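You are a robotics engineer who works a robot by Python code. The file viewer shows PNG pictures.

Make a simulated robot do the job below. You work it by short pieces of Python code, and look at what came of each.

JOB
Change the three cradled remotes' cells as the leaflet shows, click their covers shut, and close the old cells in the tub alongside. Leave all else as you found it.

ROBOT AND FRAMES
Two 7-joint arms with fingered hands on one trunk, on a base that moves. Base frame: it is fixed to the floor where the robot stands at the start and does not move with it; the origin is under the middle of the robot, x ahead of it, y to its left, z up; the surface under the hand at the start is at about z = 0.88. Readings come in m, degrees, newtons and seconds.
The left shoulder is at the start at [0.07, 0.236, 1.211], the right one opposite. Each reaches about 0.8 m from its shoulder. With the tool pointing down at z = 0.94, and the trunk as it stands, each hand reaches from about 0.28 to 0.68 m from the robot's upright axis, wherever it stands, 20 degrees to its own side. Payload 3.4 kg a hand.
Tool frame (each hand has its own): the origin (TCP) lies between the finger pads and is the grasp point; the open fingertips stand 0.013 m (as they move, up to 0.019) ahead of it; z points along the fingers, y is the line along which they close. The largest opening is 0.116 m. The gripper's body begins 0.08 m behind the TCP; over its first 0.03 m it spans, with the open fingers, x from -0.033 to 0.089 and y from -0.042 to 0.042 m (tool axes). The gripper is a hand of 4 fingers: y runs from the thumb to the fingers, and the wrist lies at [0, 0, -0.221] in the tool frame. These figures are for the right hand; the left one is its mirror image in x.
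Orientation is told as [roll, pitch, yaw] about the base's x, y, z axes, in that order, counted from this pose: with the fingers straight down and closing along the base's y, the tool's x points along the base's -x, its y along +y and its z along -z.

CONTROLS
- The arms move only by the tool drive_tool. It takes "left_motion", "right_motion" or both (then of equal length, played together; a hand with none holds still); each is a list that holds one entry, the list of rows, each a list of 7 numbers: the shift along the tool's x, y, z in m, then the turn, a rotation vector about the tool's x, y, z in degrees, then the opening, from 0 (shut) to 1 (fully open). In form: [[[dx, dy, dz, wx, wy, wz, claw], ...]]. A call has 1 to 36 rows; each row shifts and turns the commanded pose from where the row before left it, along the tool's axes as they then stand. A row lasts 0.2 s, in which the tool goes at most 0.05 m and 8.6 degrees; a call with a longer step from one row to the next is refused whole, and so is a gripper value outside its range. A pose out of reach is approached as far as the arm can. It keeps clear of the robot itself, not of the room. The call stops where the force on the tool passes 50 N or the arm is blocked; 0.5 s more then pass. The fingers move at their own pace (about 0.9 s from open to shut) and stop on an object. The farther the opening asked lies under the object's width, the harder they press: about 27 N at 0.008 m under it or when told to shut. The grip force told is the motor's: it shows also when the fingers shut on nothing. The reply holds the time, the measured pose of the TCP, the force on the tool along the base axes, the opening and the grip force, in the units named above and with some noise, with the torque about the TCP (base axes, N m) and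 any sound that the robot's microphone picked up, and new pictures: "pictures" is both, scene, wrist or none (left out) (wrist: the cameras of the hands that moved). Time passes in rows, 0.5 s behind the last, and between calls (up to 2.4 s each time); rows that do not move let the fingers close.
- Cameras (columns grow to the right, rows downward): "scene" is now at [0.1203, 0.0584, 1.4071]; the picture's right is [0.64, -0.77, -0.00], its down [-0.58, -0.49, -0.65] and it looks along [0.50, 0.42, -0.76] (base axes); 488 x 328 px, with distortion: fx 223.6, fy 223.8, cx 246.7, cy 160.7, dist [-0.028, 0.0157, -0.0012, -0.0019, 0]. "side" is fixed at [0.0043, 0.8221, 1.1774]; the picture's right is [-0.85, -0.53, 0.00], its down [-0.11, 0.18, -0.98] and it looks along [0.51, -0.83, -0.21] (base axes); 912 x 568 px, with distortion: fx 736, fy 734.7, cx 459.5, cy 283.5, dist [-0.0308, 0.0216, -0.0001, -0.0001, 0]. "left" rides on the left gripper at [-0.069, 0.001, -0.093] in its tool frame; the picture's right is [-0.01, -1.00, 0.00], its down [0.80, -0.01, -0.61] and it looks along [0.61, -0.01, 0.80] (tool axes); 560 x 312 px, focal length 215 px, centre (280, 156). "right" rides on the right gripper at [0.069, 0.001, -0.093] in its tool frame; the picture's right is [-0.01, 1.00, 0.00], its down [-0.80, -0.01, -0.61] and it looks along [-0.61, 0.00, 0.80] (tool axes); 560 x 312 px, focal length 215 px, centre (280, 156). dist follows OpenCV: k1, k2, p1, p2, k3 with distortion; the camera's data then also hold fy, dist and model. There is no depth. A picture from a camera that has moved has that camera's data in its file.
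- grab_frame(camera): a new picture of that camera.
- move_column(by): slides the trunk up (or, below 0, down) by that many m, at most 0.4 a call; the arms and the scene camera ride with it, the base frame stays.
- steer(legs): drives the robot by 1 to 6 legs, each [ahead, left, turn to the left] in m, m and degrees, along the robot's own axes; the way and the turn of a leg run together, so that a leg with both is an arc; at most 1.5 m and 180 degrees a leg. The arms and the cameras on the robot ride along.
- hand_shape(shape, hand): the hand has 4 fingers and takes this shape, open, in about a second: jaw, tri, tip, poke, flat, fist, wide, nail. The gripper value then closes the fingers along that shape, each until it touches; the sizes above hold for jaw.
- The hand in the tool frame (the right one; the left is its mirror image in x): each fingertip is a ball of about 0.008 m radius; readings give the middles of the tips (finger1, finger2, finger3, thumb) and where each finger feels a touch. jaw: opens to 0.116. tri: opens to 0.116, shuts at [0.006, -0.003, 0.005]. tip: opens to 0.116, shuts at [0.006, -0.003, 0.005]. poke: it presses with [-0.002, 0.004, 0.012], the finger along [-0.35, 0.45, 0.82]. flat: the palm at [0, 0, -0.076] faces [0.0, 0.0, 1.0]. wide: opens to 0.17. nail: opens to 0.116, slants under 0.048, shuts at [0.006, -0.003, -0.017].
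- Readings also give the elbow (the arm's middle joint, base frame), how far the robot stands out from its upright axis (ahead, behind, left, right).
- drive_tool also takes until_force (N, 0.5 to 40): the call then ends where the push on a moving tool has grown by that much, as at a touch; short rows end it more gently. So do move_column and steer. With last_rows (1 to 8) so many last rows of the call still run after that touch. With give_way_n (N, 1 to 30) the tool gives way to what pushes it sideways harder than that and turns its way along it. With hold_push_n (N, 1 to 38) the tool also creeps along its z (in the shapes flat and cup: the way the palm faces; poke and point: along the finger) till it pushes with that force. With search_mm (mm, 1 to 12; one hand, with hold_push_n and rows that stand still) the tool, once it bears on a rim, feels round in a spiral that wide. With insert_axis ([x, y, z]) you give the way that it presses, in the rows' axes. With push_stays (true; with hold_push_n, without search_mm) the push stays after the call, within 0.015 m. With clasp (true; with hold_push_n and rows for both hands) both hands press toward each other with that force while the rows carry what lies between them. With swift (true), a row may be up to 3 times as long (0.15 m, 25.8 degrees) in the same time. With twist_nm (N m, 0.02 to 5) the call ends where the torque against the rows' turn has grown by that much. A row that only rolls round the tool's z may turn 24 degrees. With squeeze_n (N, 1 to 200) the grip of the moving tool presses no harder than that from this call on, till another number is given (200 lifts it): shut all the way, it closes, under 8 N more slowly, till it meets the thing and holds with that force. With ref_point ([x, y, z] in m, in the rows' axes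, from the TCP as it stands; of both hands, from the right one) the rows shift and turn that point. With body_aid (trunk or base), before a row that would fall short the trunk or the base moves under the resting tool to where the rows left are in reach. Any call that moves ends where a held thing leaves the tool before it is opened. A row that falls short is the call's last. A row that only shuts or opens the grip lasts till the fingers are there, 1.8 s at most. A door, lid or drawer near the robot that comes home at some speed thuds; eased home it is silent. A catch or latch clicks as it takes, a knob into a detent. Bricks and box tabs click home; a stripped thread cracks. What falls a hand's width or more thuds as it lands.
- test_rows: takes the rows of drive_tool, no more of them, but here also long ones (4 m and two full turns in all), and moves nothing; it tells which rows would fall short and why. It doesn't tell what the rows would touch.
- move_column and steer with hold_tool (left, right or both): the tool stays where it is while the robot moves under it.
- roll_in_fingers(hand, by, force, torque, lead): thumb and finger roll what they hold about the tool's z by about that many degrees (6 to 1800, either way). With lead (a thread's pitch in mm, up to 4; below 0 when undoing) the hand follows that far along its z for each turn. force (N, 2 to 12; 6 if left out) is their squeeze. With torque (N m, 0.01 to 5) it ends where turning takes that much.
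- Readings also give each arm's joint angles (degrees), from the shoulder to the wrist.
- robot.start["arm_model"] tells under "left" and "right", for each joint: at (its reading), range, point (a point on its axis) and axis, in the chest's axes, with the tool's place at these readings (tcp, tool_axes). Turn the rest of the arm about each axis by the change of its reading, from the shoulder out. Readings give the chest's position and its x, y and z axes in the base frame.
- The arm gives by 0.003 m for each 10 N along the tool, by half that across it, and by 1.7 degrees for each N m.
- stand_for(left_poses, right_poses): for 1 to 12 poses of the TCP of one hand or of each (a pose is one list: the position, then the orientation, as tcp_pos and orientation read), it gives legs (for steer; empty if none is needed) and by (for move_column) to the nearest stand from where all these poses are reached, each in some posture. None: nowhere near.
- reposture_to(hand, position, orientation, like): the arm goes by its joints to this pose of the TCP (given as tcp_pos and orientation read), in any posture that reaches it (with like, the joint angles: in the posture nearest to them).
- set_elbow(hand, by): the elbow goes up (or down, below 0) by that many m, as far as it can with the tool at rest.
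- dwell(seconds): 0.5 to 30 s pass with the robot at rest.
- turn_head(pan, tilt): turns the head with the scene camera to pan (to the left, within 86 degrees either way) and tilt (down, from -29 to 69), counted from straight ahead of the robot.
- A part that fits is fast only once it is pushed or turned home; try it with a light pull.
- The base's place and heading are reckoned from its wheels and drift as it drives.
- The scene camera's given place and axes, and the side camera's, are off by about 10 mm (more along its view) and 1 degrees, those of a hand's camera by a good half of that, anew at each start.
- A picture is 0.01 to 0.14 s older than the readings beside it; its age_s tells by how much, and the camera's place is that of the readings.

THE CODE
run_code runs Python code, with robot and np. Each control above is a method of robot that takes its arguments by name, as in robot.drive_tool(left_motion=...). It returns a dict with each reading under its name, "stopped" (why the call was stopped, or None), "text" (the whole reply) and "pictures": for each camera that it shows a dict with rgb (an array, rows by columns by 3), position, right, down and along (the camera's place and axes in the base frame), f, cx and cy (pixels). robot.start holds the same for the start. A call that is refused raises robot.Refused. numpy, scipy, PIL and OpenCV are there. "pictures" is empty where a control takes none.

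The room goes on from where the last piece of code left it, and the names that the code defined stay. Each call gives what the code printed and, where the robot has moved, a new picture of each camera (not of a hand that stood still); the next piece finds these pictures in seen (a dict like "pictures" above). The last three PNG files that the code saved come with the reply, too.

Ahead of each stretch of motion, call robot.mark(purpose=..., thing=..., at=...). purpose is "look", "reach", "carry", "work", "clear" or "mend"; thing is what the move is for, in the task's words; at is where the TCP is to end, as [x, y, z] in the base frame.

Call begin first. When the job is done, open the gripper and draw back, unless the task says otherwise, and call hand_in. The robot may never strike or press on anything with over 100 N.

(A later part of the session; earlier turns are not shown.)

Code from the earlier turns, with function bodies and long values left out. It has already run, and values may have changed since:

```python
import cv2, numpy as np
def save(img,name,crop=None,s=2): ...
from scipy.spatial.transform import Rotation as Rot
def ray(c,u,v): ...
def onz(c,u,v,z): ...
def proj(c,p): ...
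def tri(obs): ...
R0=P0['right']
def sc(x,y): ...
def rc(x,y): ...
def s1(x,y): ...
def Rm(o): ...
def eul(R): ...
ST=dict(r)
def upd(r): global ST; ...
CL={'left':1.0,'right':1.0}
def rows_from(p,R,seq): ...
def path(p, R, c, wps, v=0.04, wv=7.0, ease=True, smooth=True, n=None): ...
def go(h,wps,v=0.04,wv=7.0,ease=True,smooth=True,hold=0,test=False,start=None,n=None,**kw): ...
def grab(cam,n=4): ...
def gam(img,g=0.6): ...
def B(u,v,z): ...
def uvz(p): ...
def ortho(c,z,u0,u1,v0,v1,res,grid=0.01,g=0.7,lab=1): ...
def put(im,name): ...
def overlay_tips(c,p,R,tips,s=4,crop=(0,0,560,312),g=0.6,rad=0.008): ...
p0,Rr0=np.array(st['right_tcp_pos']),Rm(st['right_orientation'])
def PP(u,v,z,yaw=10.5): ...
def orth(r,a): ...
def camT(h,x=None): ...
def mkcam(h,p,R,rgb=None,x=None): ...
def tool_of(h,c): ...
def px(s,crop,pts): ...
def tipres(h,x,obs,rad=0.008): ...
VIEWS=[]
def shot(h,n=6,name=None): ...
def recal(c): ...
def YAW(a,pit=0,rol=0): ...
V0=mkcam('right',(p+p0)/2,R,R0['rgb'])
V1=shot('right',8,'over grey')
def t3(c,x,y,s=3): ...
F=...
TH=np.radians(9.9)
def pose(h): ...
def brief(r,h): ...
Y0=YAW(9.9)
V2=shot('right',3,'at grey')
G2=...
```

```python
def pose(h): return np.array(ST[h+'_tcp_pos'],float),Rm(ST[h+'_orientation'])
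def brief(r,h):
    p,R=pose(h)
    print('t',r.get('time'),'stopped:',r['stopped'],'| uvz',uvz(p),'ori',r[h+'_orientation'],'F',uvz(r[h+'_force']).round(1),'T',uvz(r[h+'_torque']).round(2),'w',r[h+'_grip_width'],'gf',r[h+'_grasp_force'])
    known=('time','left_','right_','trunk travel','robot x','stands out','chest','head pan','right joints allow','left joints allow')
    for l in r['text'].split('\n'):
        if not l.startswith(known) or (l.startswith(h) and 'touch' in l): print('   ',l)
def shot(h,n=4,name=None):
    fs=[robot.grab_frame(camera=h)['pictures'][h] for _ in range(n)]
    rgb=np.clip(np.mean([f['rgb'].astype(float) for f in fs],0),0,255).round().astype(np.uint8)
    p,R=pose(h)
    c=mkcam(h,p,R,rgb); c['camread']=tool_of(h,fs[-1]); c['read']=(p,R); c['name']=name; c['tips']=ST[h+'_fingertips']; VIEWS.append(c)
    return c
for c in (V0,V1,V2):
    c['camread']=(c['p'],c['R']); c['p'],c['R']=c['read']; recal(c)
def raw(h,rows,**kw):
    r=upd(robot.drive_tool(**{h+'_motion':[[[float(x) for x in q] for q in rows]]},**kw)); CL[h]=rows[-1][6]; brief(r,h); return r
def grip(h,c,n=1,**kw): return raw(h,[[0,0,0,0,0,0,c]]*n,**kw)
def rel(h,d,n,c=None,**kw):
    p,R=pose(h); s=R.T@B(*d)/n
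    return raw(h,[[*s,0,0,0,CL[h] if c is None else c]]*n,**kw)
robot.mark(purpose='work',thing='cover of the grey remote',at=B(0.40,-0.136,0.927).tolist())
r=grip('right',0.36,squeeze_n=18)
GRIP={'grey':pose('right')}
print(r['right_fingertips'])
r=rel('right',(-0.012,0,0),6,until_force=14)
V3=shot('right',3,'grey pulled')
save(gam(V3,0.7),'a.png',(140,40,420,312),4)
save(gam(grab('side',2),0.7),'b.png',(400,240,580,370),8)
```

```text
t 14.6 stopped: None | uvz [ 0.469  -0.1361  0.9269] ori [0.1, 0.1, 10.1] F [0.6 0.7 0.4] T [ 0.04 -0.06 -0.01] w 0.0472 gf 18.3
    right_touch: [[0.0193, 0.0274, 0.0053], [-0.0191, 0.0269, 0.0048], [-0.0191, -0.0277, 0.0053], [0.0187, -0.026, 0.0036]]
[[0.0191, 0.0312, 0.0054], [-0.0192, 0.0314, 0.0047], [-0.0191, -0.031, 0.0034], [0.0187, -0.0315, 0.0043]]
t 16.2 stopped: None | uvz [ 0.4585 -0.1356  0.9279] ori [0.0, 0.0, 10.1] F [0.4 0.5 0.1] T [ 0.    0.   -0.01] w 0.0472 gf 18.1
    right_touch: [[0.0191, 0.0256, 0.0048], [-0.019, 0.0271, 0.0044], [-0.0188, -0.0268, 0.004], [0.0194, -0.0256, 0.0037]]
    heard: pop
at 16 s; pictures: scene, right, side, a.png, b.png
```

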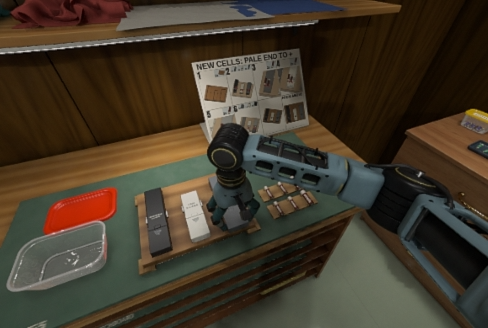

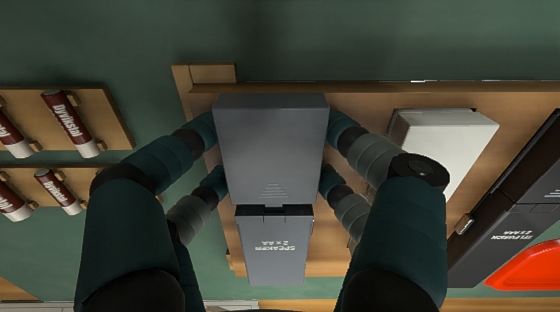

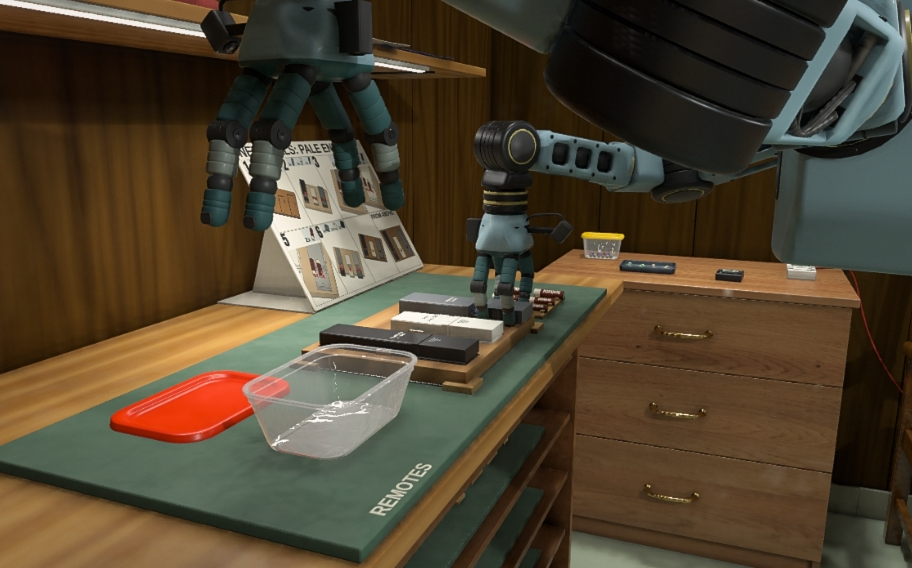

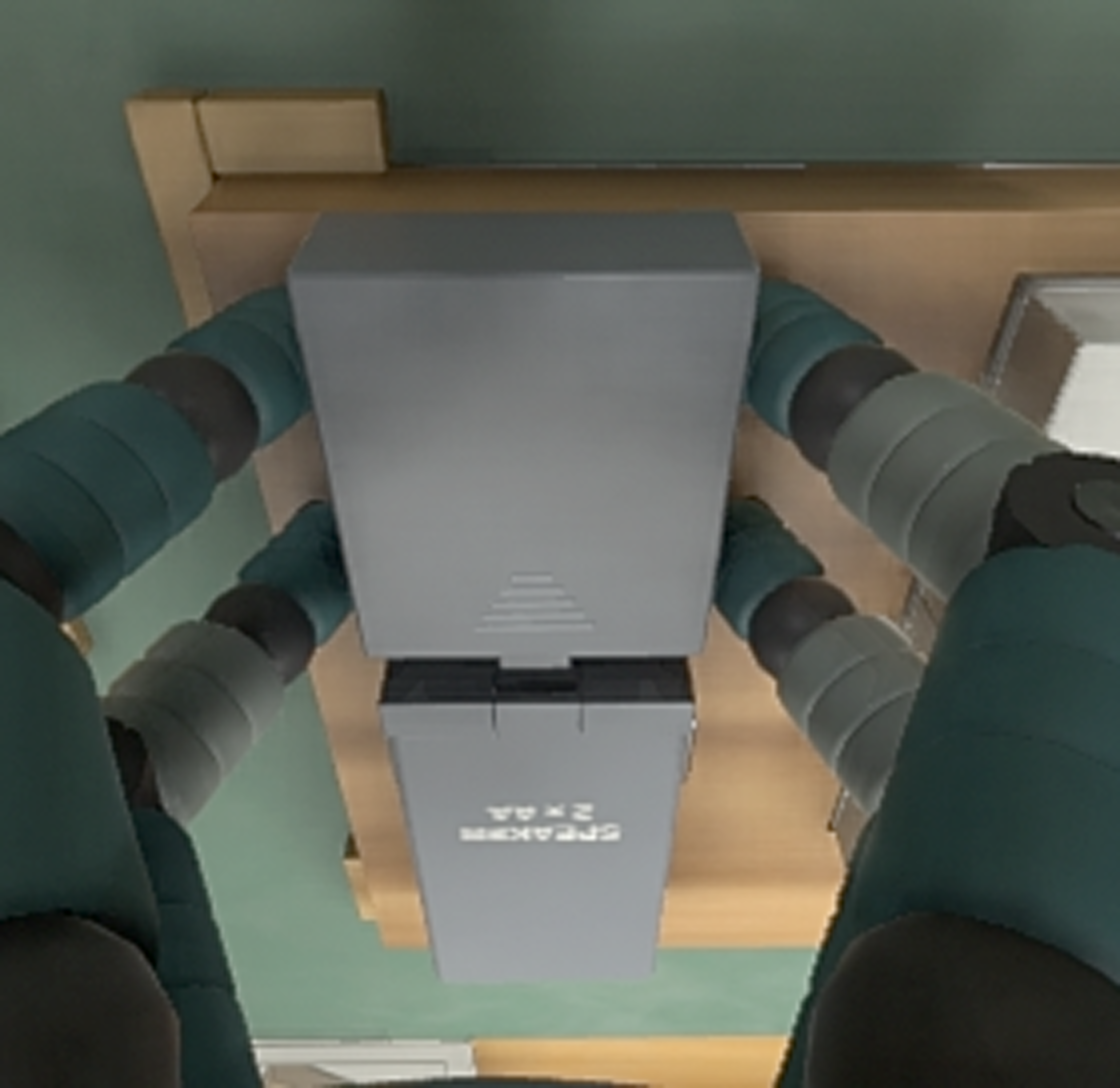

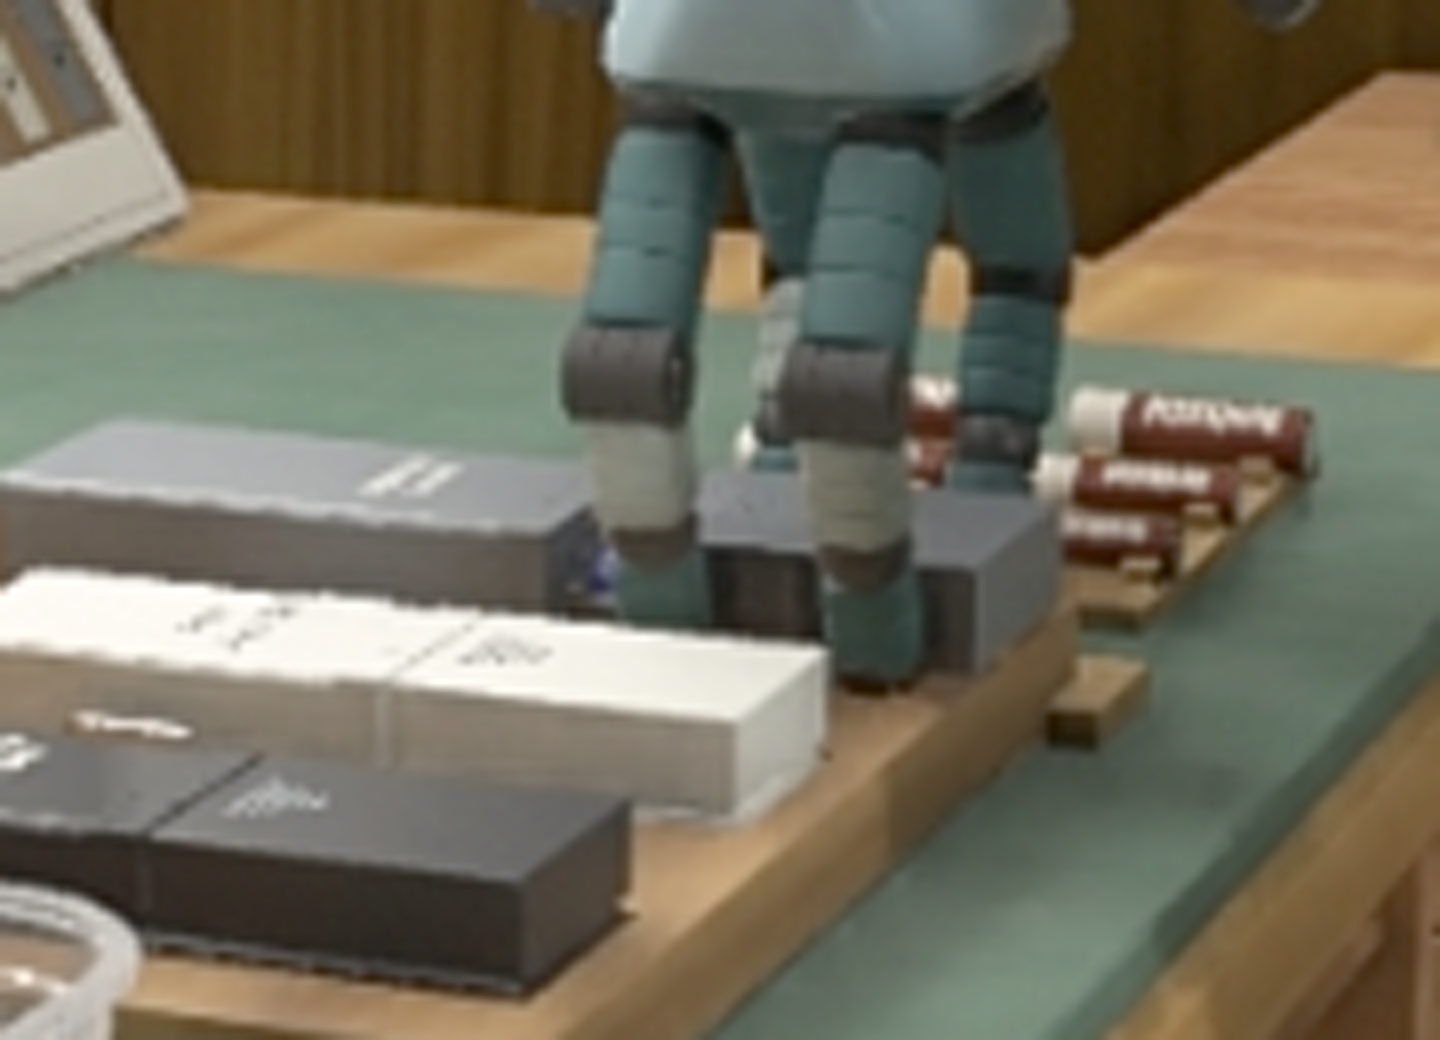

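```python
FREE={'grey':pose('right')}
robot.mark(purpose='carry',thing='cover of the grey remote',at=B(0.585,-0.26,0.905).tolist())
r=rel('right',(-0.004,0,0.008),3,until_force=3)
if not r['stopped']:
    r=rel('right',(0,0,0.03),3)
V4=shot('right',3,'grey lifted')
save(gam(V4,0.7),'a.png',(140,40,420,312),4)
save(gam(grab('side',2),0.7),'b.png',(400,240,580,370),8)
```

```text
t 17.2 stopped: None | uvz [ 0.4549 -0.1366  0.9344] ori [0.0, 0.1, 10.0] F [-0.2  1.   0.3] T [ 0.01 -0.    0.01] w 0.0472 gf 18.4
    right_touch: [[0.0188, 0.0264, 0.0047], [-0.0187, 0.0258, 0.0053], [-0.0195, -0.0262, 0.0034], [0.0192, -0.0259, 0.0039]]
t 18.3 stopped: None | uvz [ 0.4535 -0.1363  0.9646] ori [0.0, 0.1, 10.1] F [-1.   0.4  0. ] T [-0.01  0.    0.  ] w 0.0472 gf 17.5
    right_touch: [[0.0186, 0.027, 0.0052], [-0.0197, 0.026, 0.0043], [-0.0186, -0.0263, 0.0036], [0.0193, -0.0264, 0.0036]]
at 18 s; pictures: scene, right, side, a.png, b.png
```

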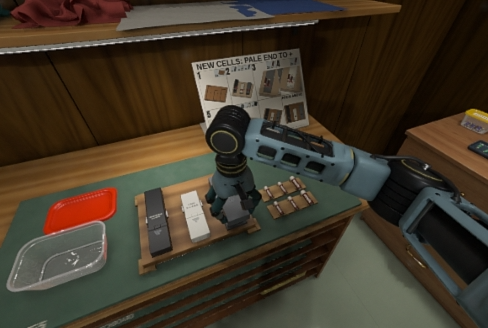

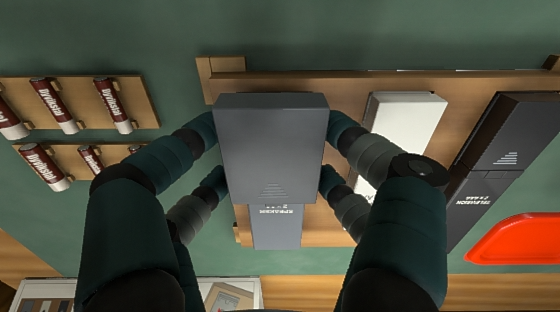

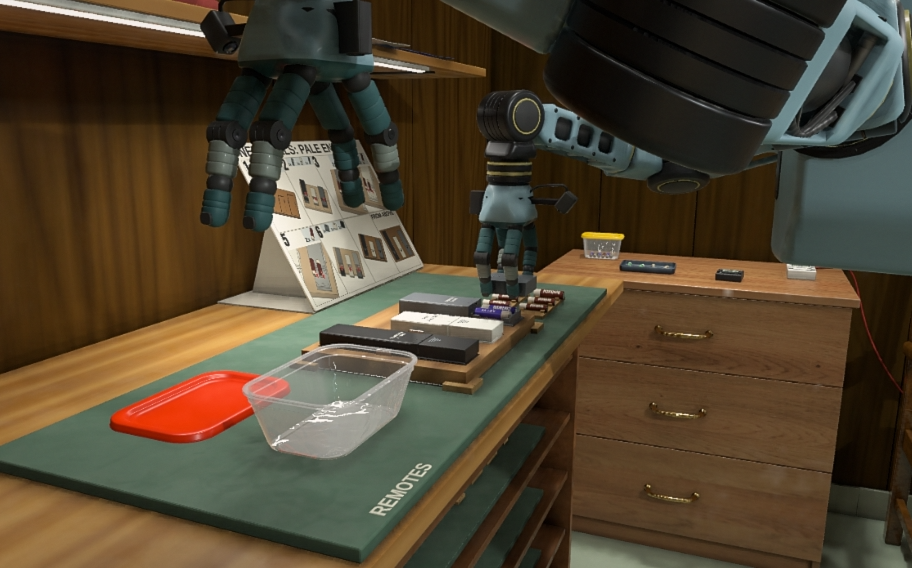

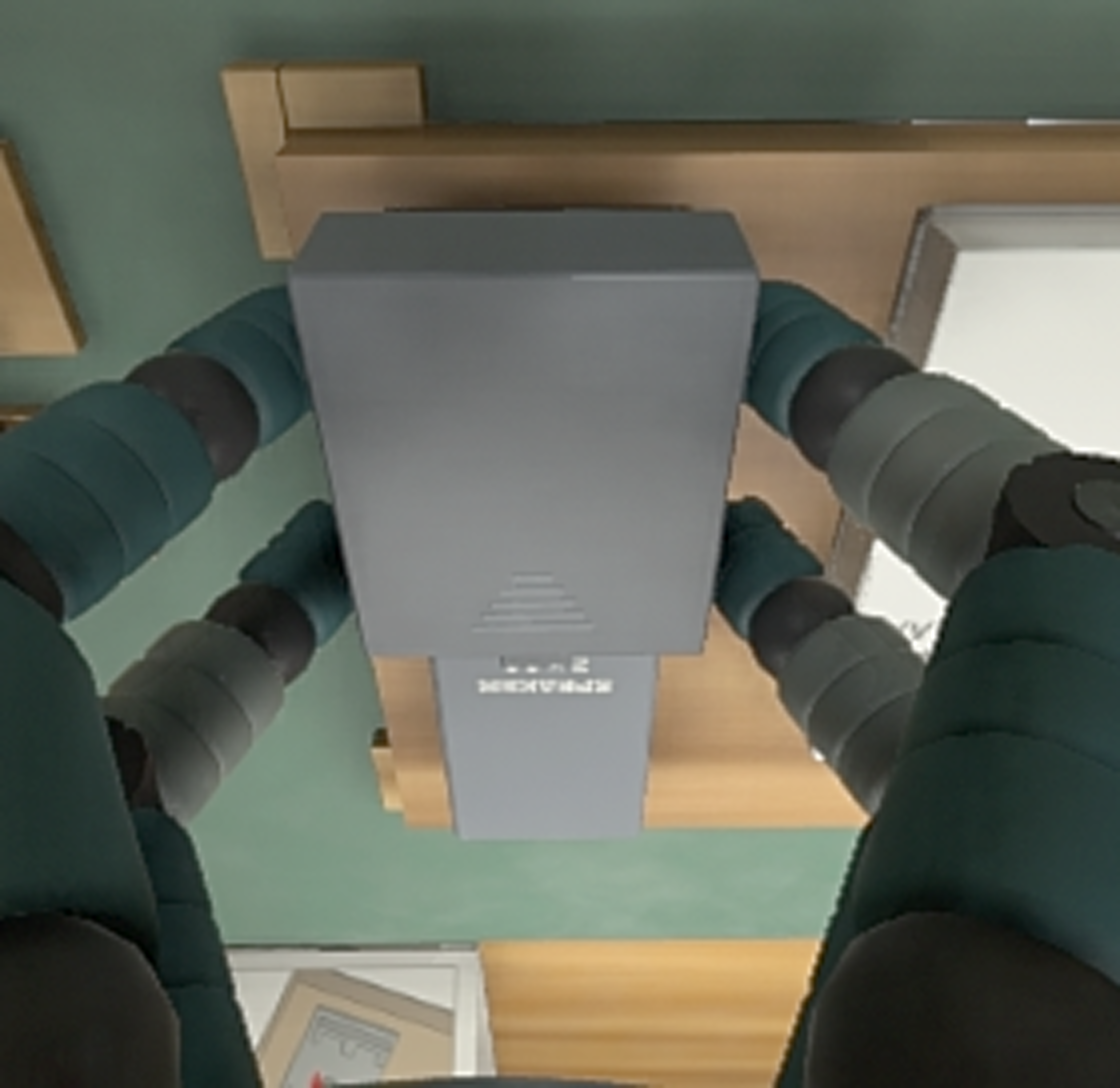

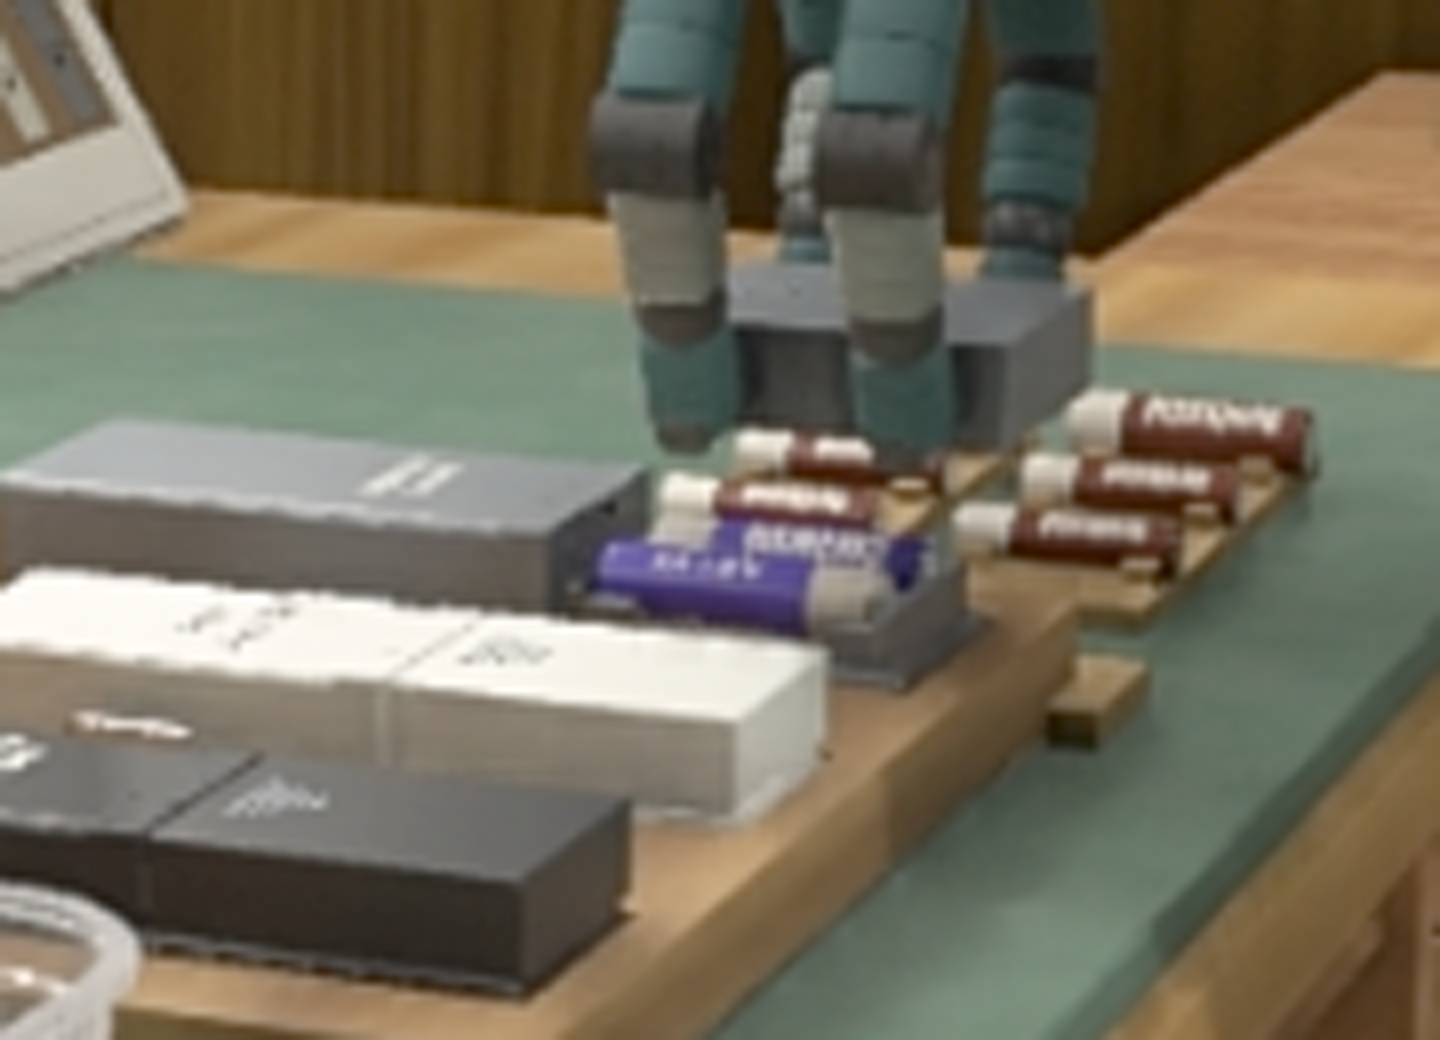

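```python
for u,v in ((0.58,-0.26),(0.578,-0.345),(0.575,-0.43),(0.49,-0.455)):
    t=go('right',[(B(u,v,0.96),Y0,0.36),(B(u,v,0.90),Y0,0.36)],test=True)
```

```text
7 rows every row is in reach
right fingertips at the last pose, as now bent (base frame): [[0.592, -0.128, 0.895], [0.63, -0.122, 0.895], [0.64, -0.183, 0.895], [0.603, -0.19, 0.895]]
9 rows every row is in reach
right fingertips at the last pose, as now bent (base frame): [[0.605, -0.212, 0.894], [0.642, -0.206, 0.894], [0.653, -0.268, 0.895], [0.615, -0.274, 0.895]]
11 rows right hand would fall short: row 11 (row 11: the arm is stretched; short by 0.018 m and 0.0 degrees; the last pose is in reach with the trunk moved by -0.05 m; with body_aid the robot looks for a place from which the rows are in reach)
right fingertips at the last pose, as now bent (base frame): [[0.616, -0.296, 0.894], [0.654, -0.29, 0.894], [0.665, -0.352, 0.895], [0.627, -0.358, 0.895]]
11 rows every row is in reach
right fingertips at the last pose, as now bent (base frame): [[0.537, -0.335, 0.894], [0.574, -0.329, 0.894], [0.585, -0.39, 0.895], [0.547, -0.397, 0.895]]
at 18 s; pictures: scene, side
```

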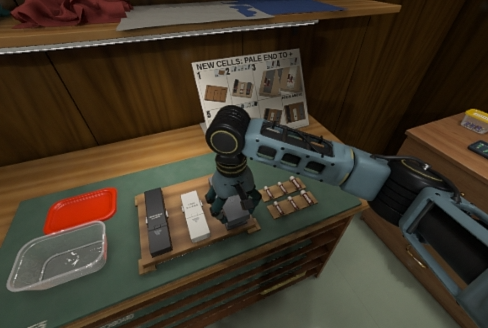

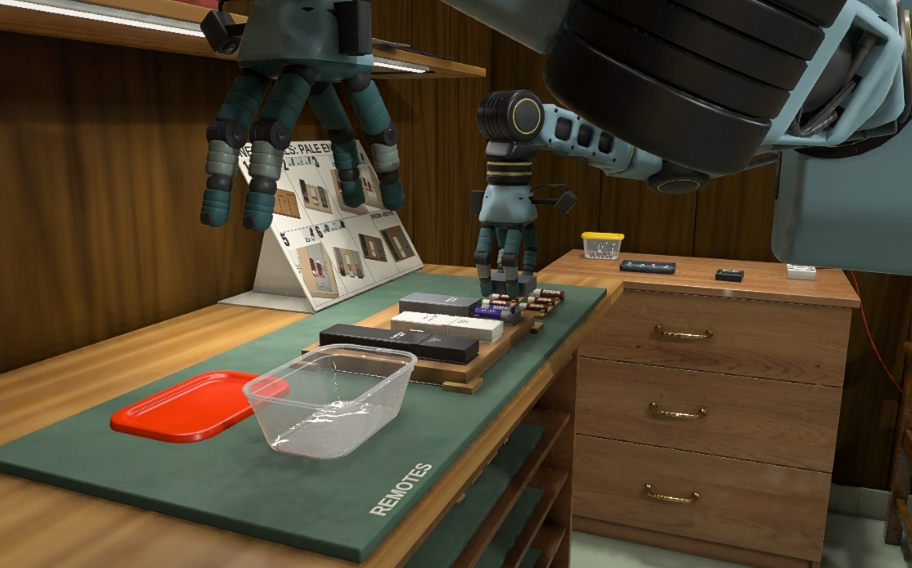

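```python
robot.mark(purpose='carry',thing='cover of the grey remote',at=B(0.49,-0.46,0.902).tolist())
r=go('right',[(B(0.485,-0.43,0.96),Y0,0.36),(B(0.49,-0.46,0.94),Y0,0.36,0.03),(B(0.49,-0.46,0.911),Y0,0.36,0.02)],v=0.045)
V5=shot('right',3,'grey over mat')
r=rel('right',(0,0,-0.016),8,until_force=2.5)
save(gam(shot('right',2),0.7),'a.png',None,2)
```

```text
t 21.0 stopped: None | uvz [ 0.4909 -0.4594  0.9095] ori [0.1, 0.2, 10.1] F [-0.1 -0.1  0.4] T [0.   0.01 0.03] w 0.0472 gf 17.9
    right_touch: [[0.02, 0.0268, 0.0043], [-0.0189, 0.0257, 0.0053], [-0.0195, -0.0259, 0.0044], [0.0194, -0.0253, 0.0038]]
t 22.4 stopped: stopped in row 5 (right hand): the force on the tool changed by as much as was asked; the commanded pose now lies on the row's line, as far along as the tool got | uvz [ 0.4893 -0.4603  0.9053] ori [0.0, 0.1, 10.1] F [-0.4 -0.4  0.4] T [-0.04  0.02  0.  ] w 0.0472 gf 18.3
    right_touch: [[0.0196, 0.0267, 0.005], [-0.0185, 0.026, 0.0035], [-0.0192, -0.0261, 0.0043], [0.0192, -0.0263, 0.0039]]
    stopped in row 5 (right hand): the force on the tool changed by as much as was asked; the commanded pose now lies on the row's line, as far along as the tool got
at 22 s; pictures: scene, right, side, a.png
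```

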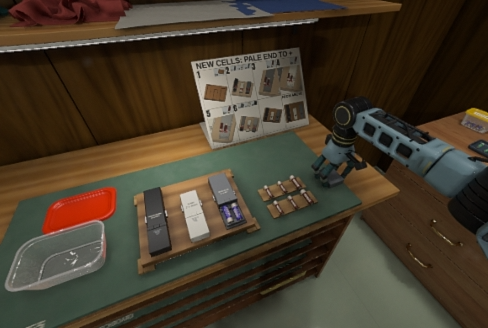

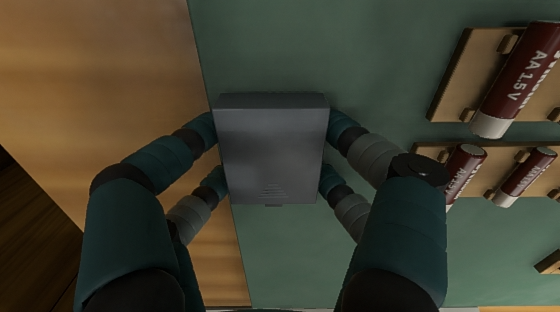

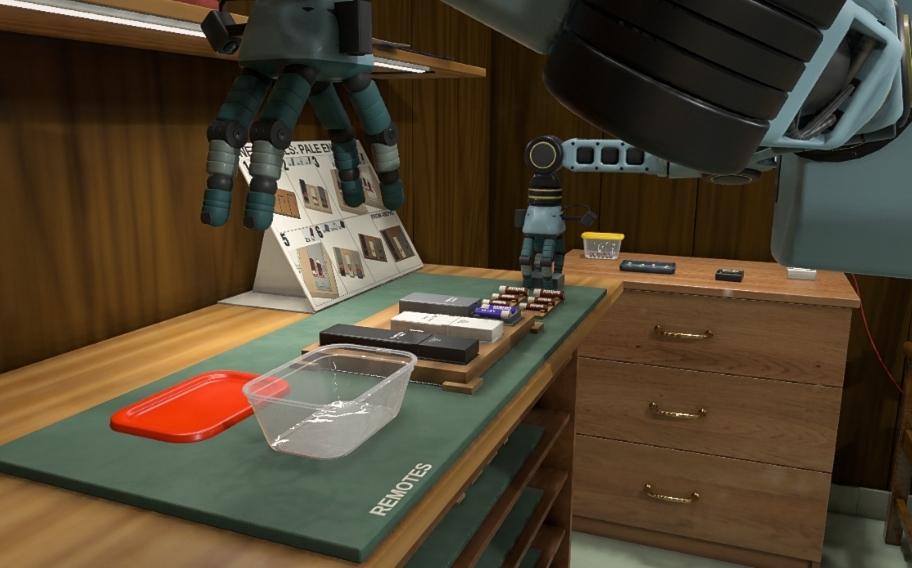

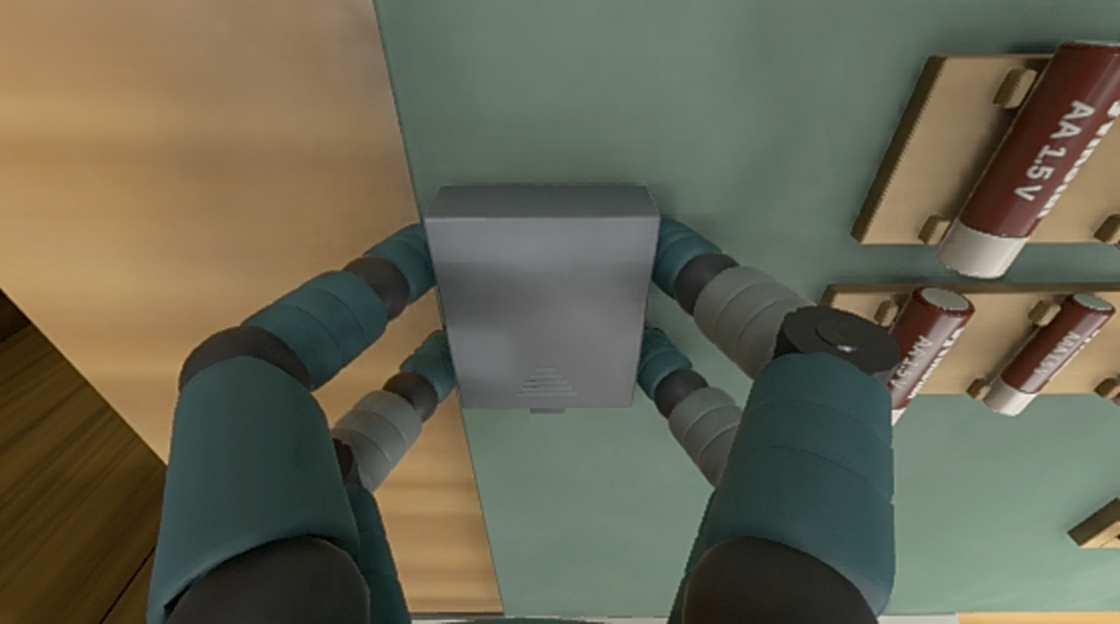

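```python
c=VIEWS[-1]
for q in [(374,2),(410,170),(470,440),(503,612)]: print(uvz(onz(*t3(c,*q,s=2),0.891)))
for q in [(440,186),(647,186)]: print('cover bottom',uvz(onz(*t3(c,*q,s=2),0.891)))
for q in [(425,218),(660,217)]: print('cover top',uvz(onz(*t3(c,*q,s=2),0.9105)))
save(gam(c,0.7),'a.png',(190,70,350,150),10)
```

```text
[ 0.4175 -0.4944  0.891 ]
[ 0.4526 -0.4943  0.891 ]
[ 0.5642 -0.4931  0.891 ]
[ 0.7497 -0.4946  0.891 ]
cover bottom [ 0.4568 -0.4873  0.891 ]
cover bottom [ 0.4571 -0.4327  0.891 ]
cover top [ 0.457  -0.4866  0.9105]
cover top [ 0.4571 -0.4331  0.9105]
at 22 s; pictures: a.png
```

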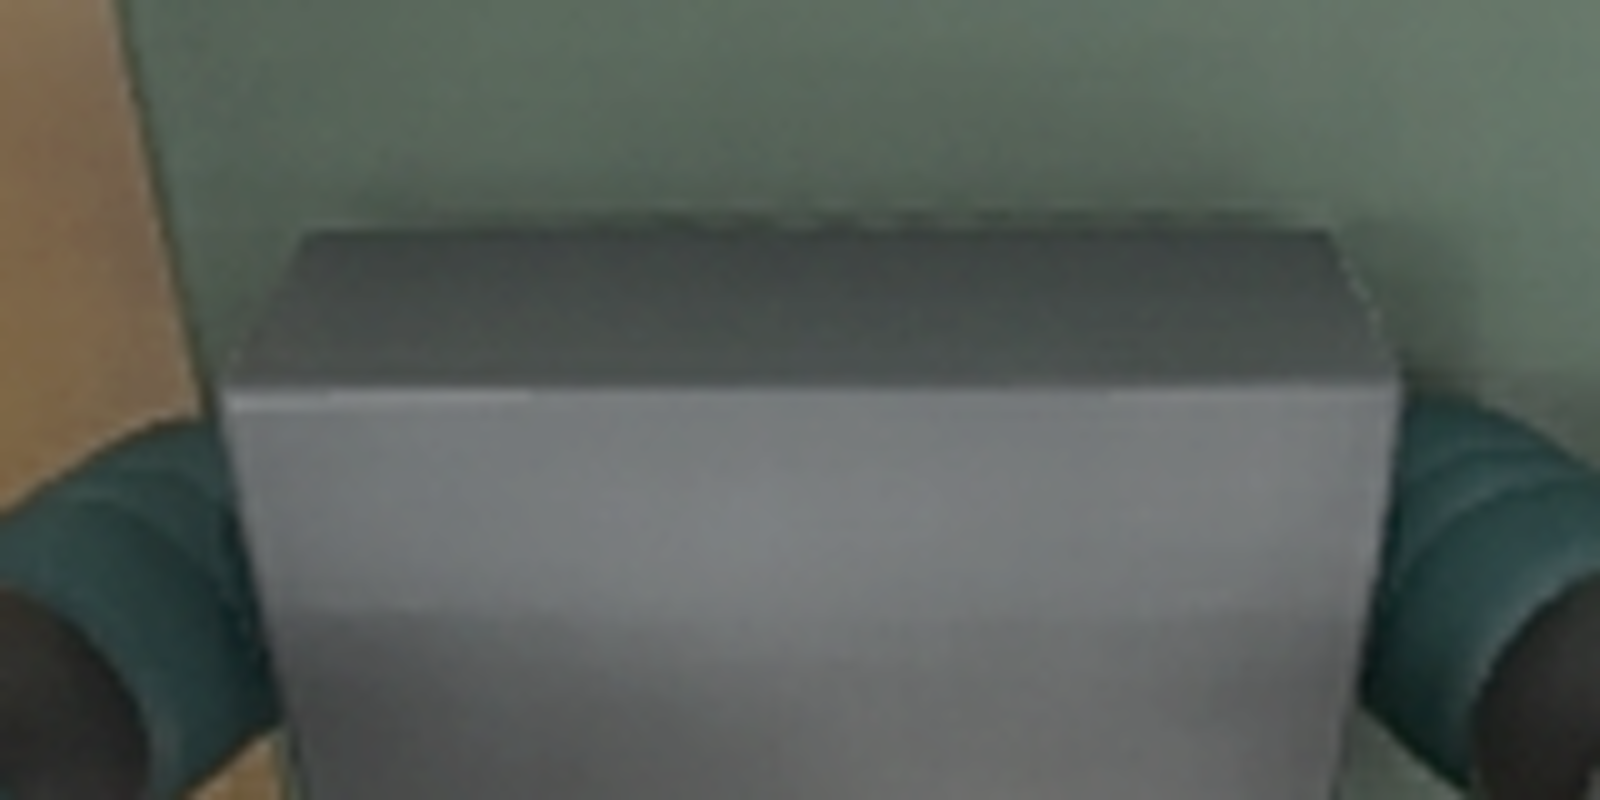

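```python
PARK={'grey':pose('right')}; HELD={'grey':V4}
robot.mark(purpose='clear',thing='cover of the grey remote',at=B(0.49,-0.46,0.94).tolist())
r=grip('right',0.57)
PK={'grey':shot('right',3,'grey parked')}
robot.mark(purpose='reach',thing='cover of the white remote',at=B(0.465,-0.0445,0.926).tolist())
r=go('right',[(B(0.489,-0.46,0.945),Y0,0.57,0.025),(B(0.48,-0.40,0.975),Y0,0.57),(B(0.467,-0.09,0.975),Y0,0.54),(B(0.465,-0.0445,0.958),Y0,0.52,0.03)],v=0.045)
V6=shot('right',4,'over white')
put(ortho(V6,0.928,0.42,0.55,-0.19,0.09,0.0002,grid=0.01,lab=2),'a.png')
save(gam(V6,0.7),'b.png',None,3)
```

```text
t 23.9 stopped: None | uvz [ 0.4895 -0.4598  0.9049] ori [0.0, 0.1, 10.1] F [-0.1 -0.1 -0.2] T [0.   0.02 0.01] w 0.066 gf 0.1
t 27.0 stopped: None | uvz [ 0.4669 -0.0456  0.9614] ori [0.2, 0.0, 9.5] F [-0.9  0.7 -0.4] T [ 0.01  0.02 -0.01] w 0.0603 gf 0.1
at 27 s; pictures: scene, right, side, a.png, b.png
```

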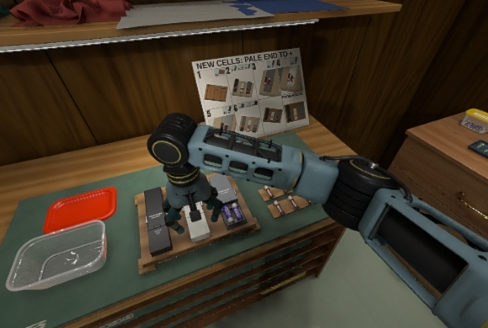

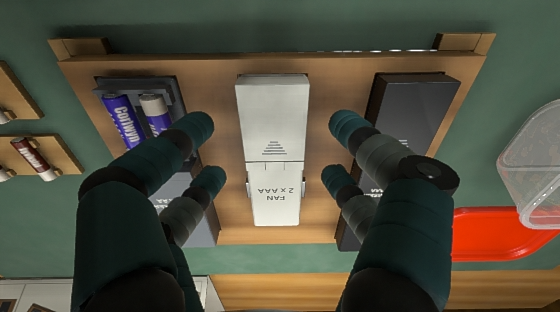

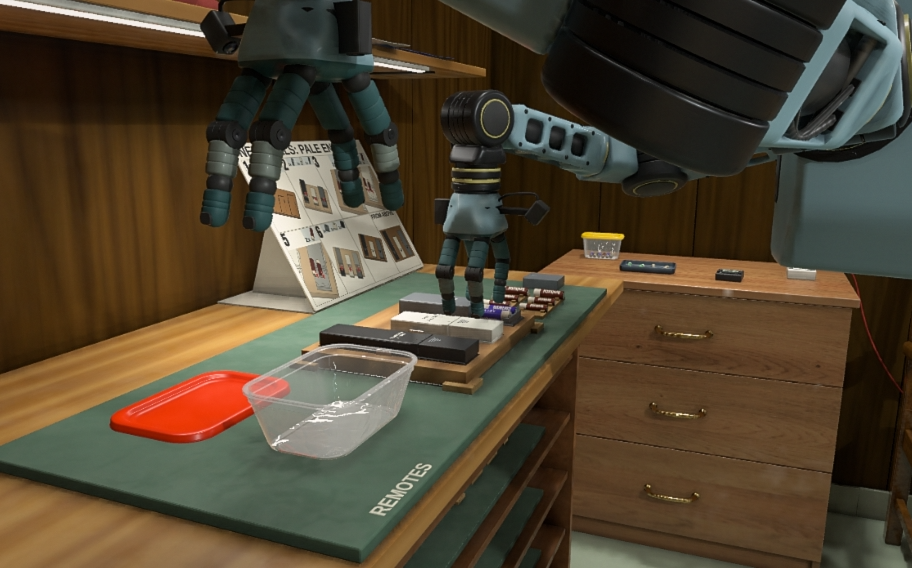

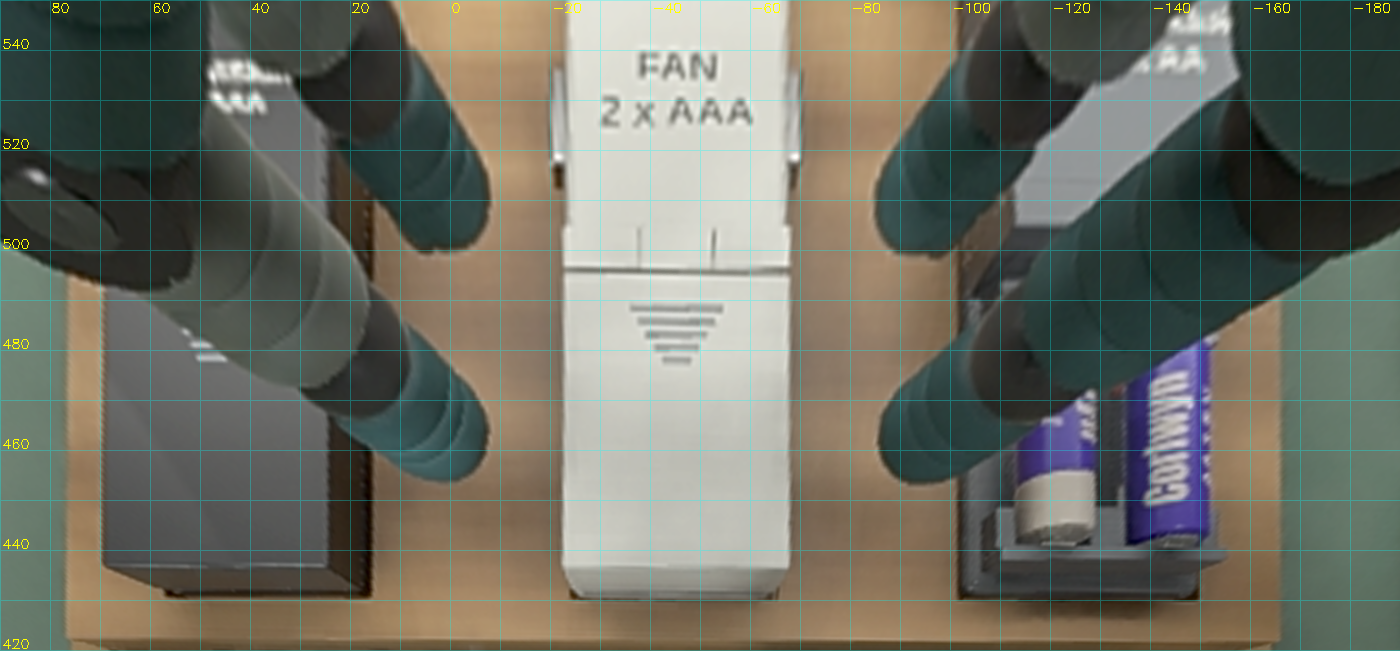

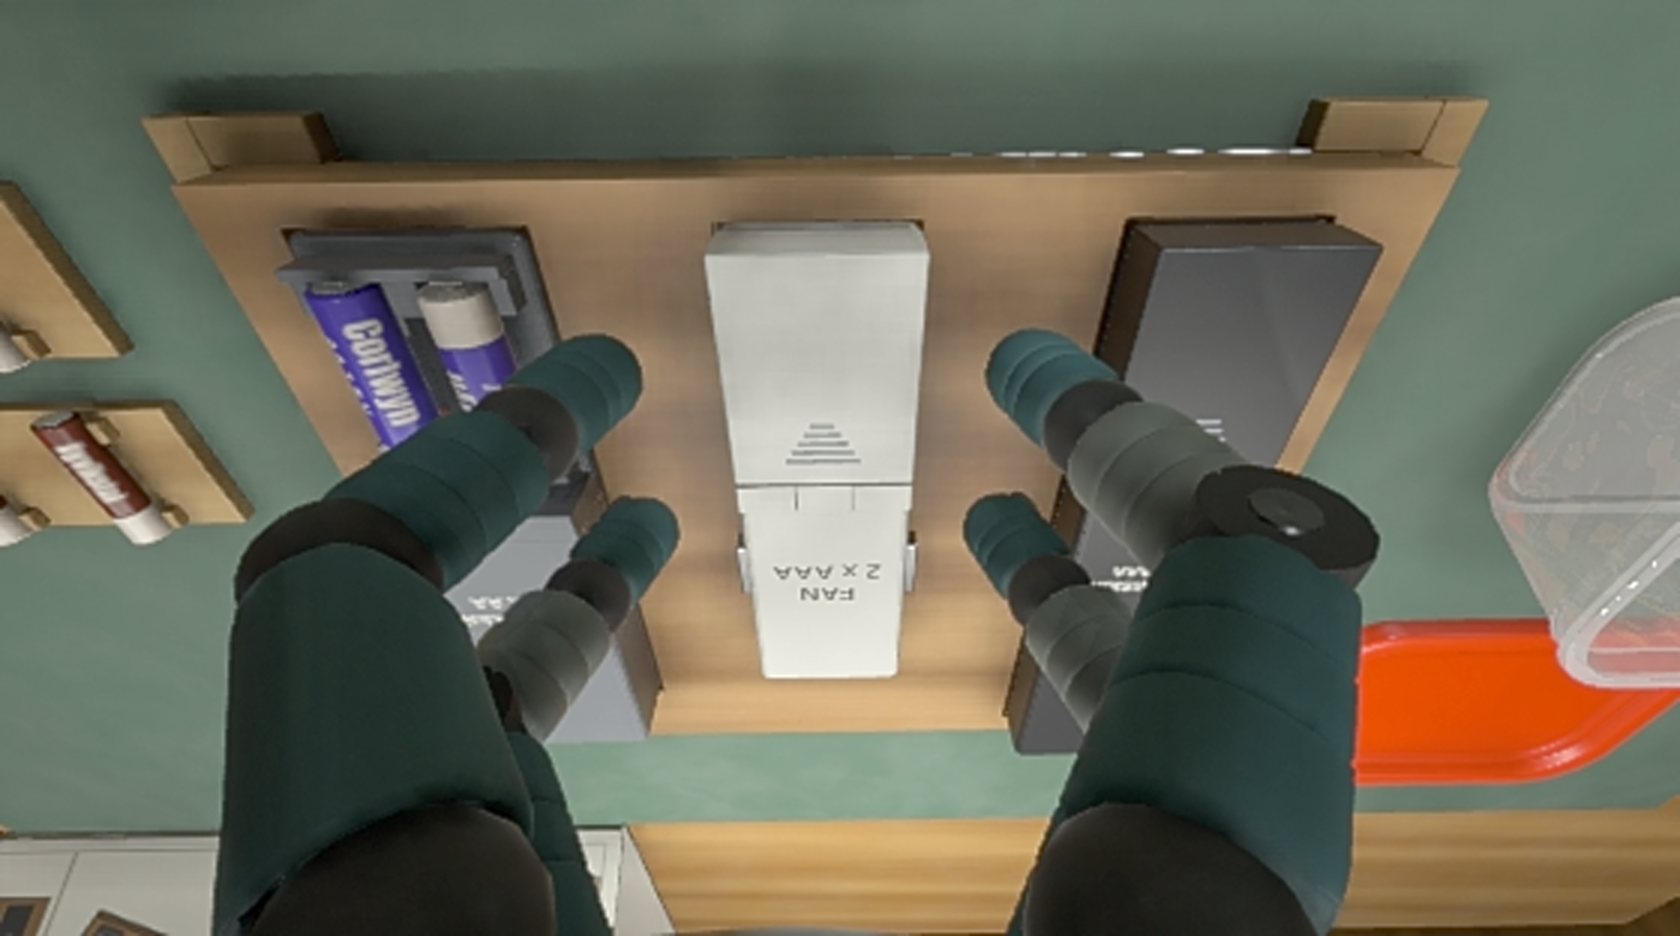

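```python
CMD={}
def blend(h,pred,stopped,gp=0.6,gr=0.35):
    p,R=pose(h)
    if pred is None: CMD[h]=(p,R); return
    dR=Rot.from_matrix(pred[1].T@R).as_rotvec()
    if stopped or np.linalg.norm(p-pred[0])>0.006:
        gp=1.0
        if np.linalg.norm(dR)>0.02: gr=1.0
    CMD[h]=(pred[0]+gp*(p-pred[0]),pred[1]@Rot.from_rotvec(gr*dR).as_matrix())
def integ(p,R,rows):
    for q in rows:
        p=p+R@np.array(q[:3]); R=R@Rot.from_rotvec(q[3:6],degrees=True).as_matrix()
    return p,R
def raw(h,rows,**kw):
    rows=[[float(x) for x in q] for q in rows]
    pred=integ(*CMD[h],rows)
    r=upd(robot.drive_tool(**{h+'_motion':[rows]},**kw)); CL[h]=rows[-1][6]
    free=np.linalg.norm(r[h+'_force'])<2.5
    moved=np.abs(np.array(rows)[:,:6]).sum()>0
    st=bool(r['stopped']) or 'hold_push_n' in kw
    blend(h,pred,st,gp=(0.6 if moved else 0.3) if free else 0.0,gr=(0.35 if moved else 0.1) if free else 0.0); brief(r,h); return r
def go(h,wps,v=0.04,wv=7.0,ease=True,smooth=True,hold=0,test=False,n=None,**kw):
    p,R=CMD[h]
    seq=path(p,R,CL[h],wps,v,wv,ease,smooth,n); seq+=[seq[-1]]*hold
    rows=rows_from(p,R,seq)
    if test:
        t=robot.test_rows(**{h+'_motion':[rows]}); print(len(rows),'rows',t['text']); return t
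    return raw(h,rows,**kw)
def rel(h,d,n,c=None,**kw):
    p,R=CMD[h]; s=R.T@B(*d)/n
    return raw(h,[[*s,0,0,0,CL[h] if c is None else c]]*n,**kw)
CMD['left']=pose('left'); p,R=pose('right'); CMD['right']=(p,Rm([0.1,0,9.6]))
r=go('right',[(B(0.466,-0.0452,0.926),Y0,0.50)],v=0.012)
V7=shot('right',3,'at white')
print(uvz(onz(V7,280,100,0.928)))
put(ortho(V7,0.928,0.42,0.55,-0.11,0.02,0.0002,grid=0.01,lab=2),'a.png')
```

```text
t 28.2 stopped: None | uvz [ 0.4655 -0.0441  0.9268] ori [0.2, -0.1, 9.5] F [-1.3  0.1  2.8] T [-0.08 -0.06  0.01] w 0.058 gf 0.2
    right_touch: [-, -, [-0.0179, -0.0398, 0.0132], -]
[ 0.4309 -0.039   0.928 ]
at 28 s; pictures: scene, right, side, a.png
```

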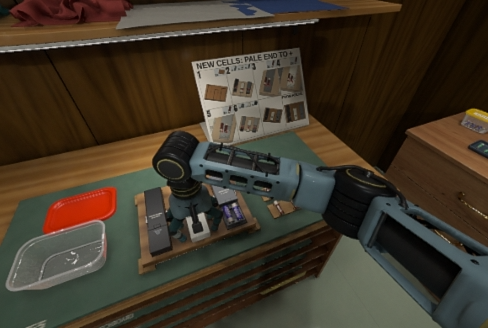

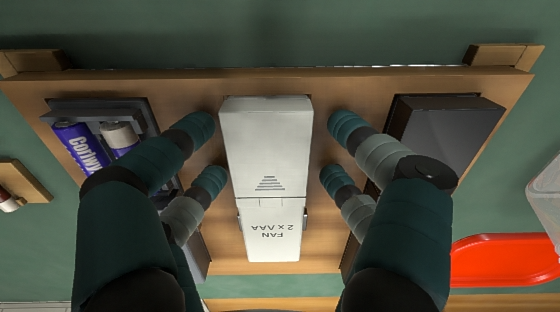

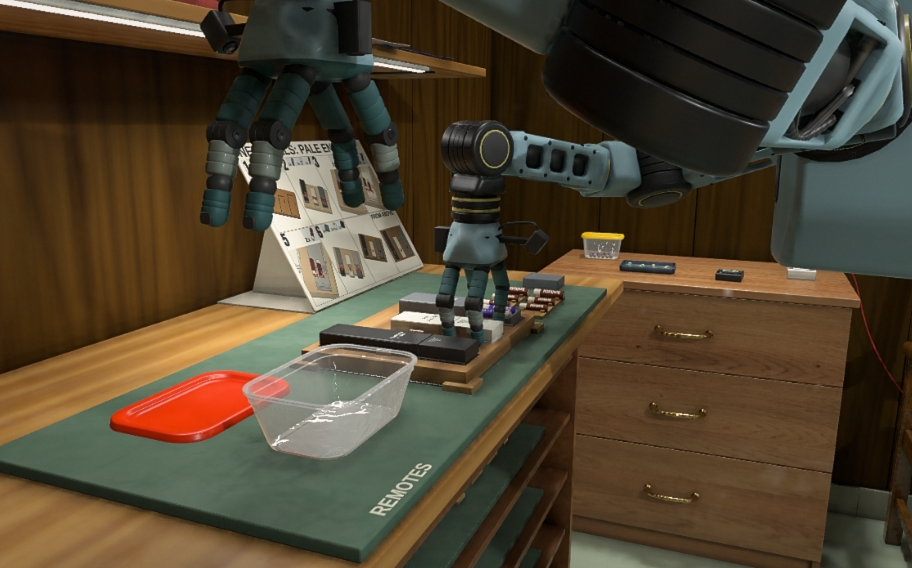

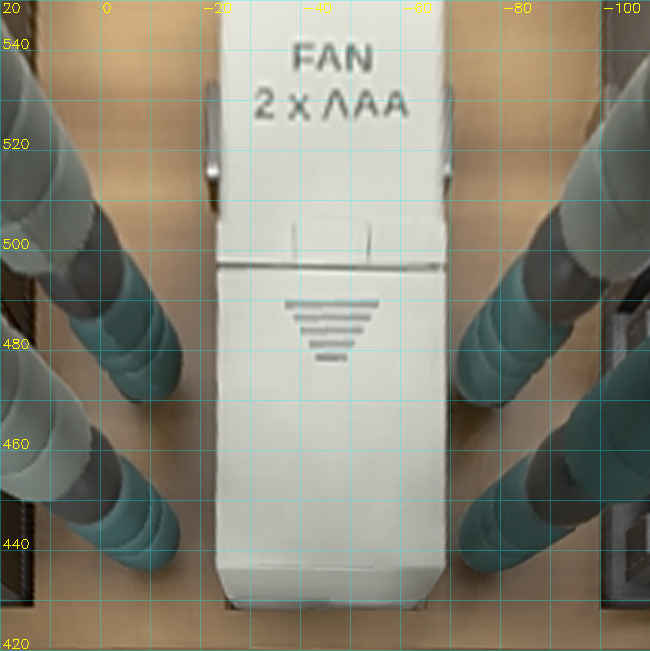

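```python
robot.mark(purpose='work',thing='cover of the white remote',at=B(0.452,-0.046,0.928).tolist())
r=go('right',[(B(0.466,-0.0465,0.9282),Y0,0.46)],n=1)
r=grip('right',0.28,squeeze_n=18)
GRIP['white']=pose('right'); GV={'white':shot('right',3,'white gripped')}
r=rel('right',(-0.013,0,0),6,until_force=14)
FREE['white']=pose('right'); FV={'grey':V3,'white':shot('right',3,'white pulled')}
save(gam(FV['white'],0.8),'a.png',(140,40,420,312),4)
```

```text
t 28.9 stopped: None | uvz [ 0.4667 -0.0444  0.9275] ori [0.1, -0.1, 10.0] F [ 0.6 -0.   0.9] T [-0.02 -0.01  0.  ] w 0.0475 gf 0.1
t 30.2 stopped: None | uvz [ 0.467  -0.0447  0.9271] ori [0.1, -0.1, 10.0] F [0.2 0.1 0.1] T [-0.05 -0.03 -0.03] w 0.0404 gf 17.8
    right_touch: [[0.0187, 0.0213, 0.0038], [-0.0184, 0.0221, 0.0035], [-0.0191, -0.0228, 0.0044], [0.0194, -0.0232, 0.0041]]
t 31.8 stopped: None | uvz [ 0.4531 -0.0448  0.9272] ori [0.1, -0.2, 10.0] F [ 0.3 -0.7 -0.4] T [-0.04  0.02  0.01] w 0.0404 gf 18.3
    right_touch: [[0.0187, 0.0216, 0.0047], [-0.0189, 0.0226, 0.0038], [-0.0189, -0.023, 0.0041], [0.0188, -0.0234, 0.0042]]
    heard: pop
at 32 s; pictures: scene, right, side, a.png
```

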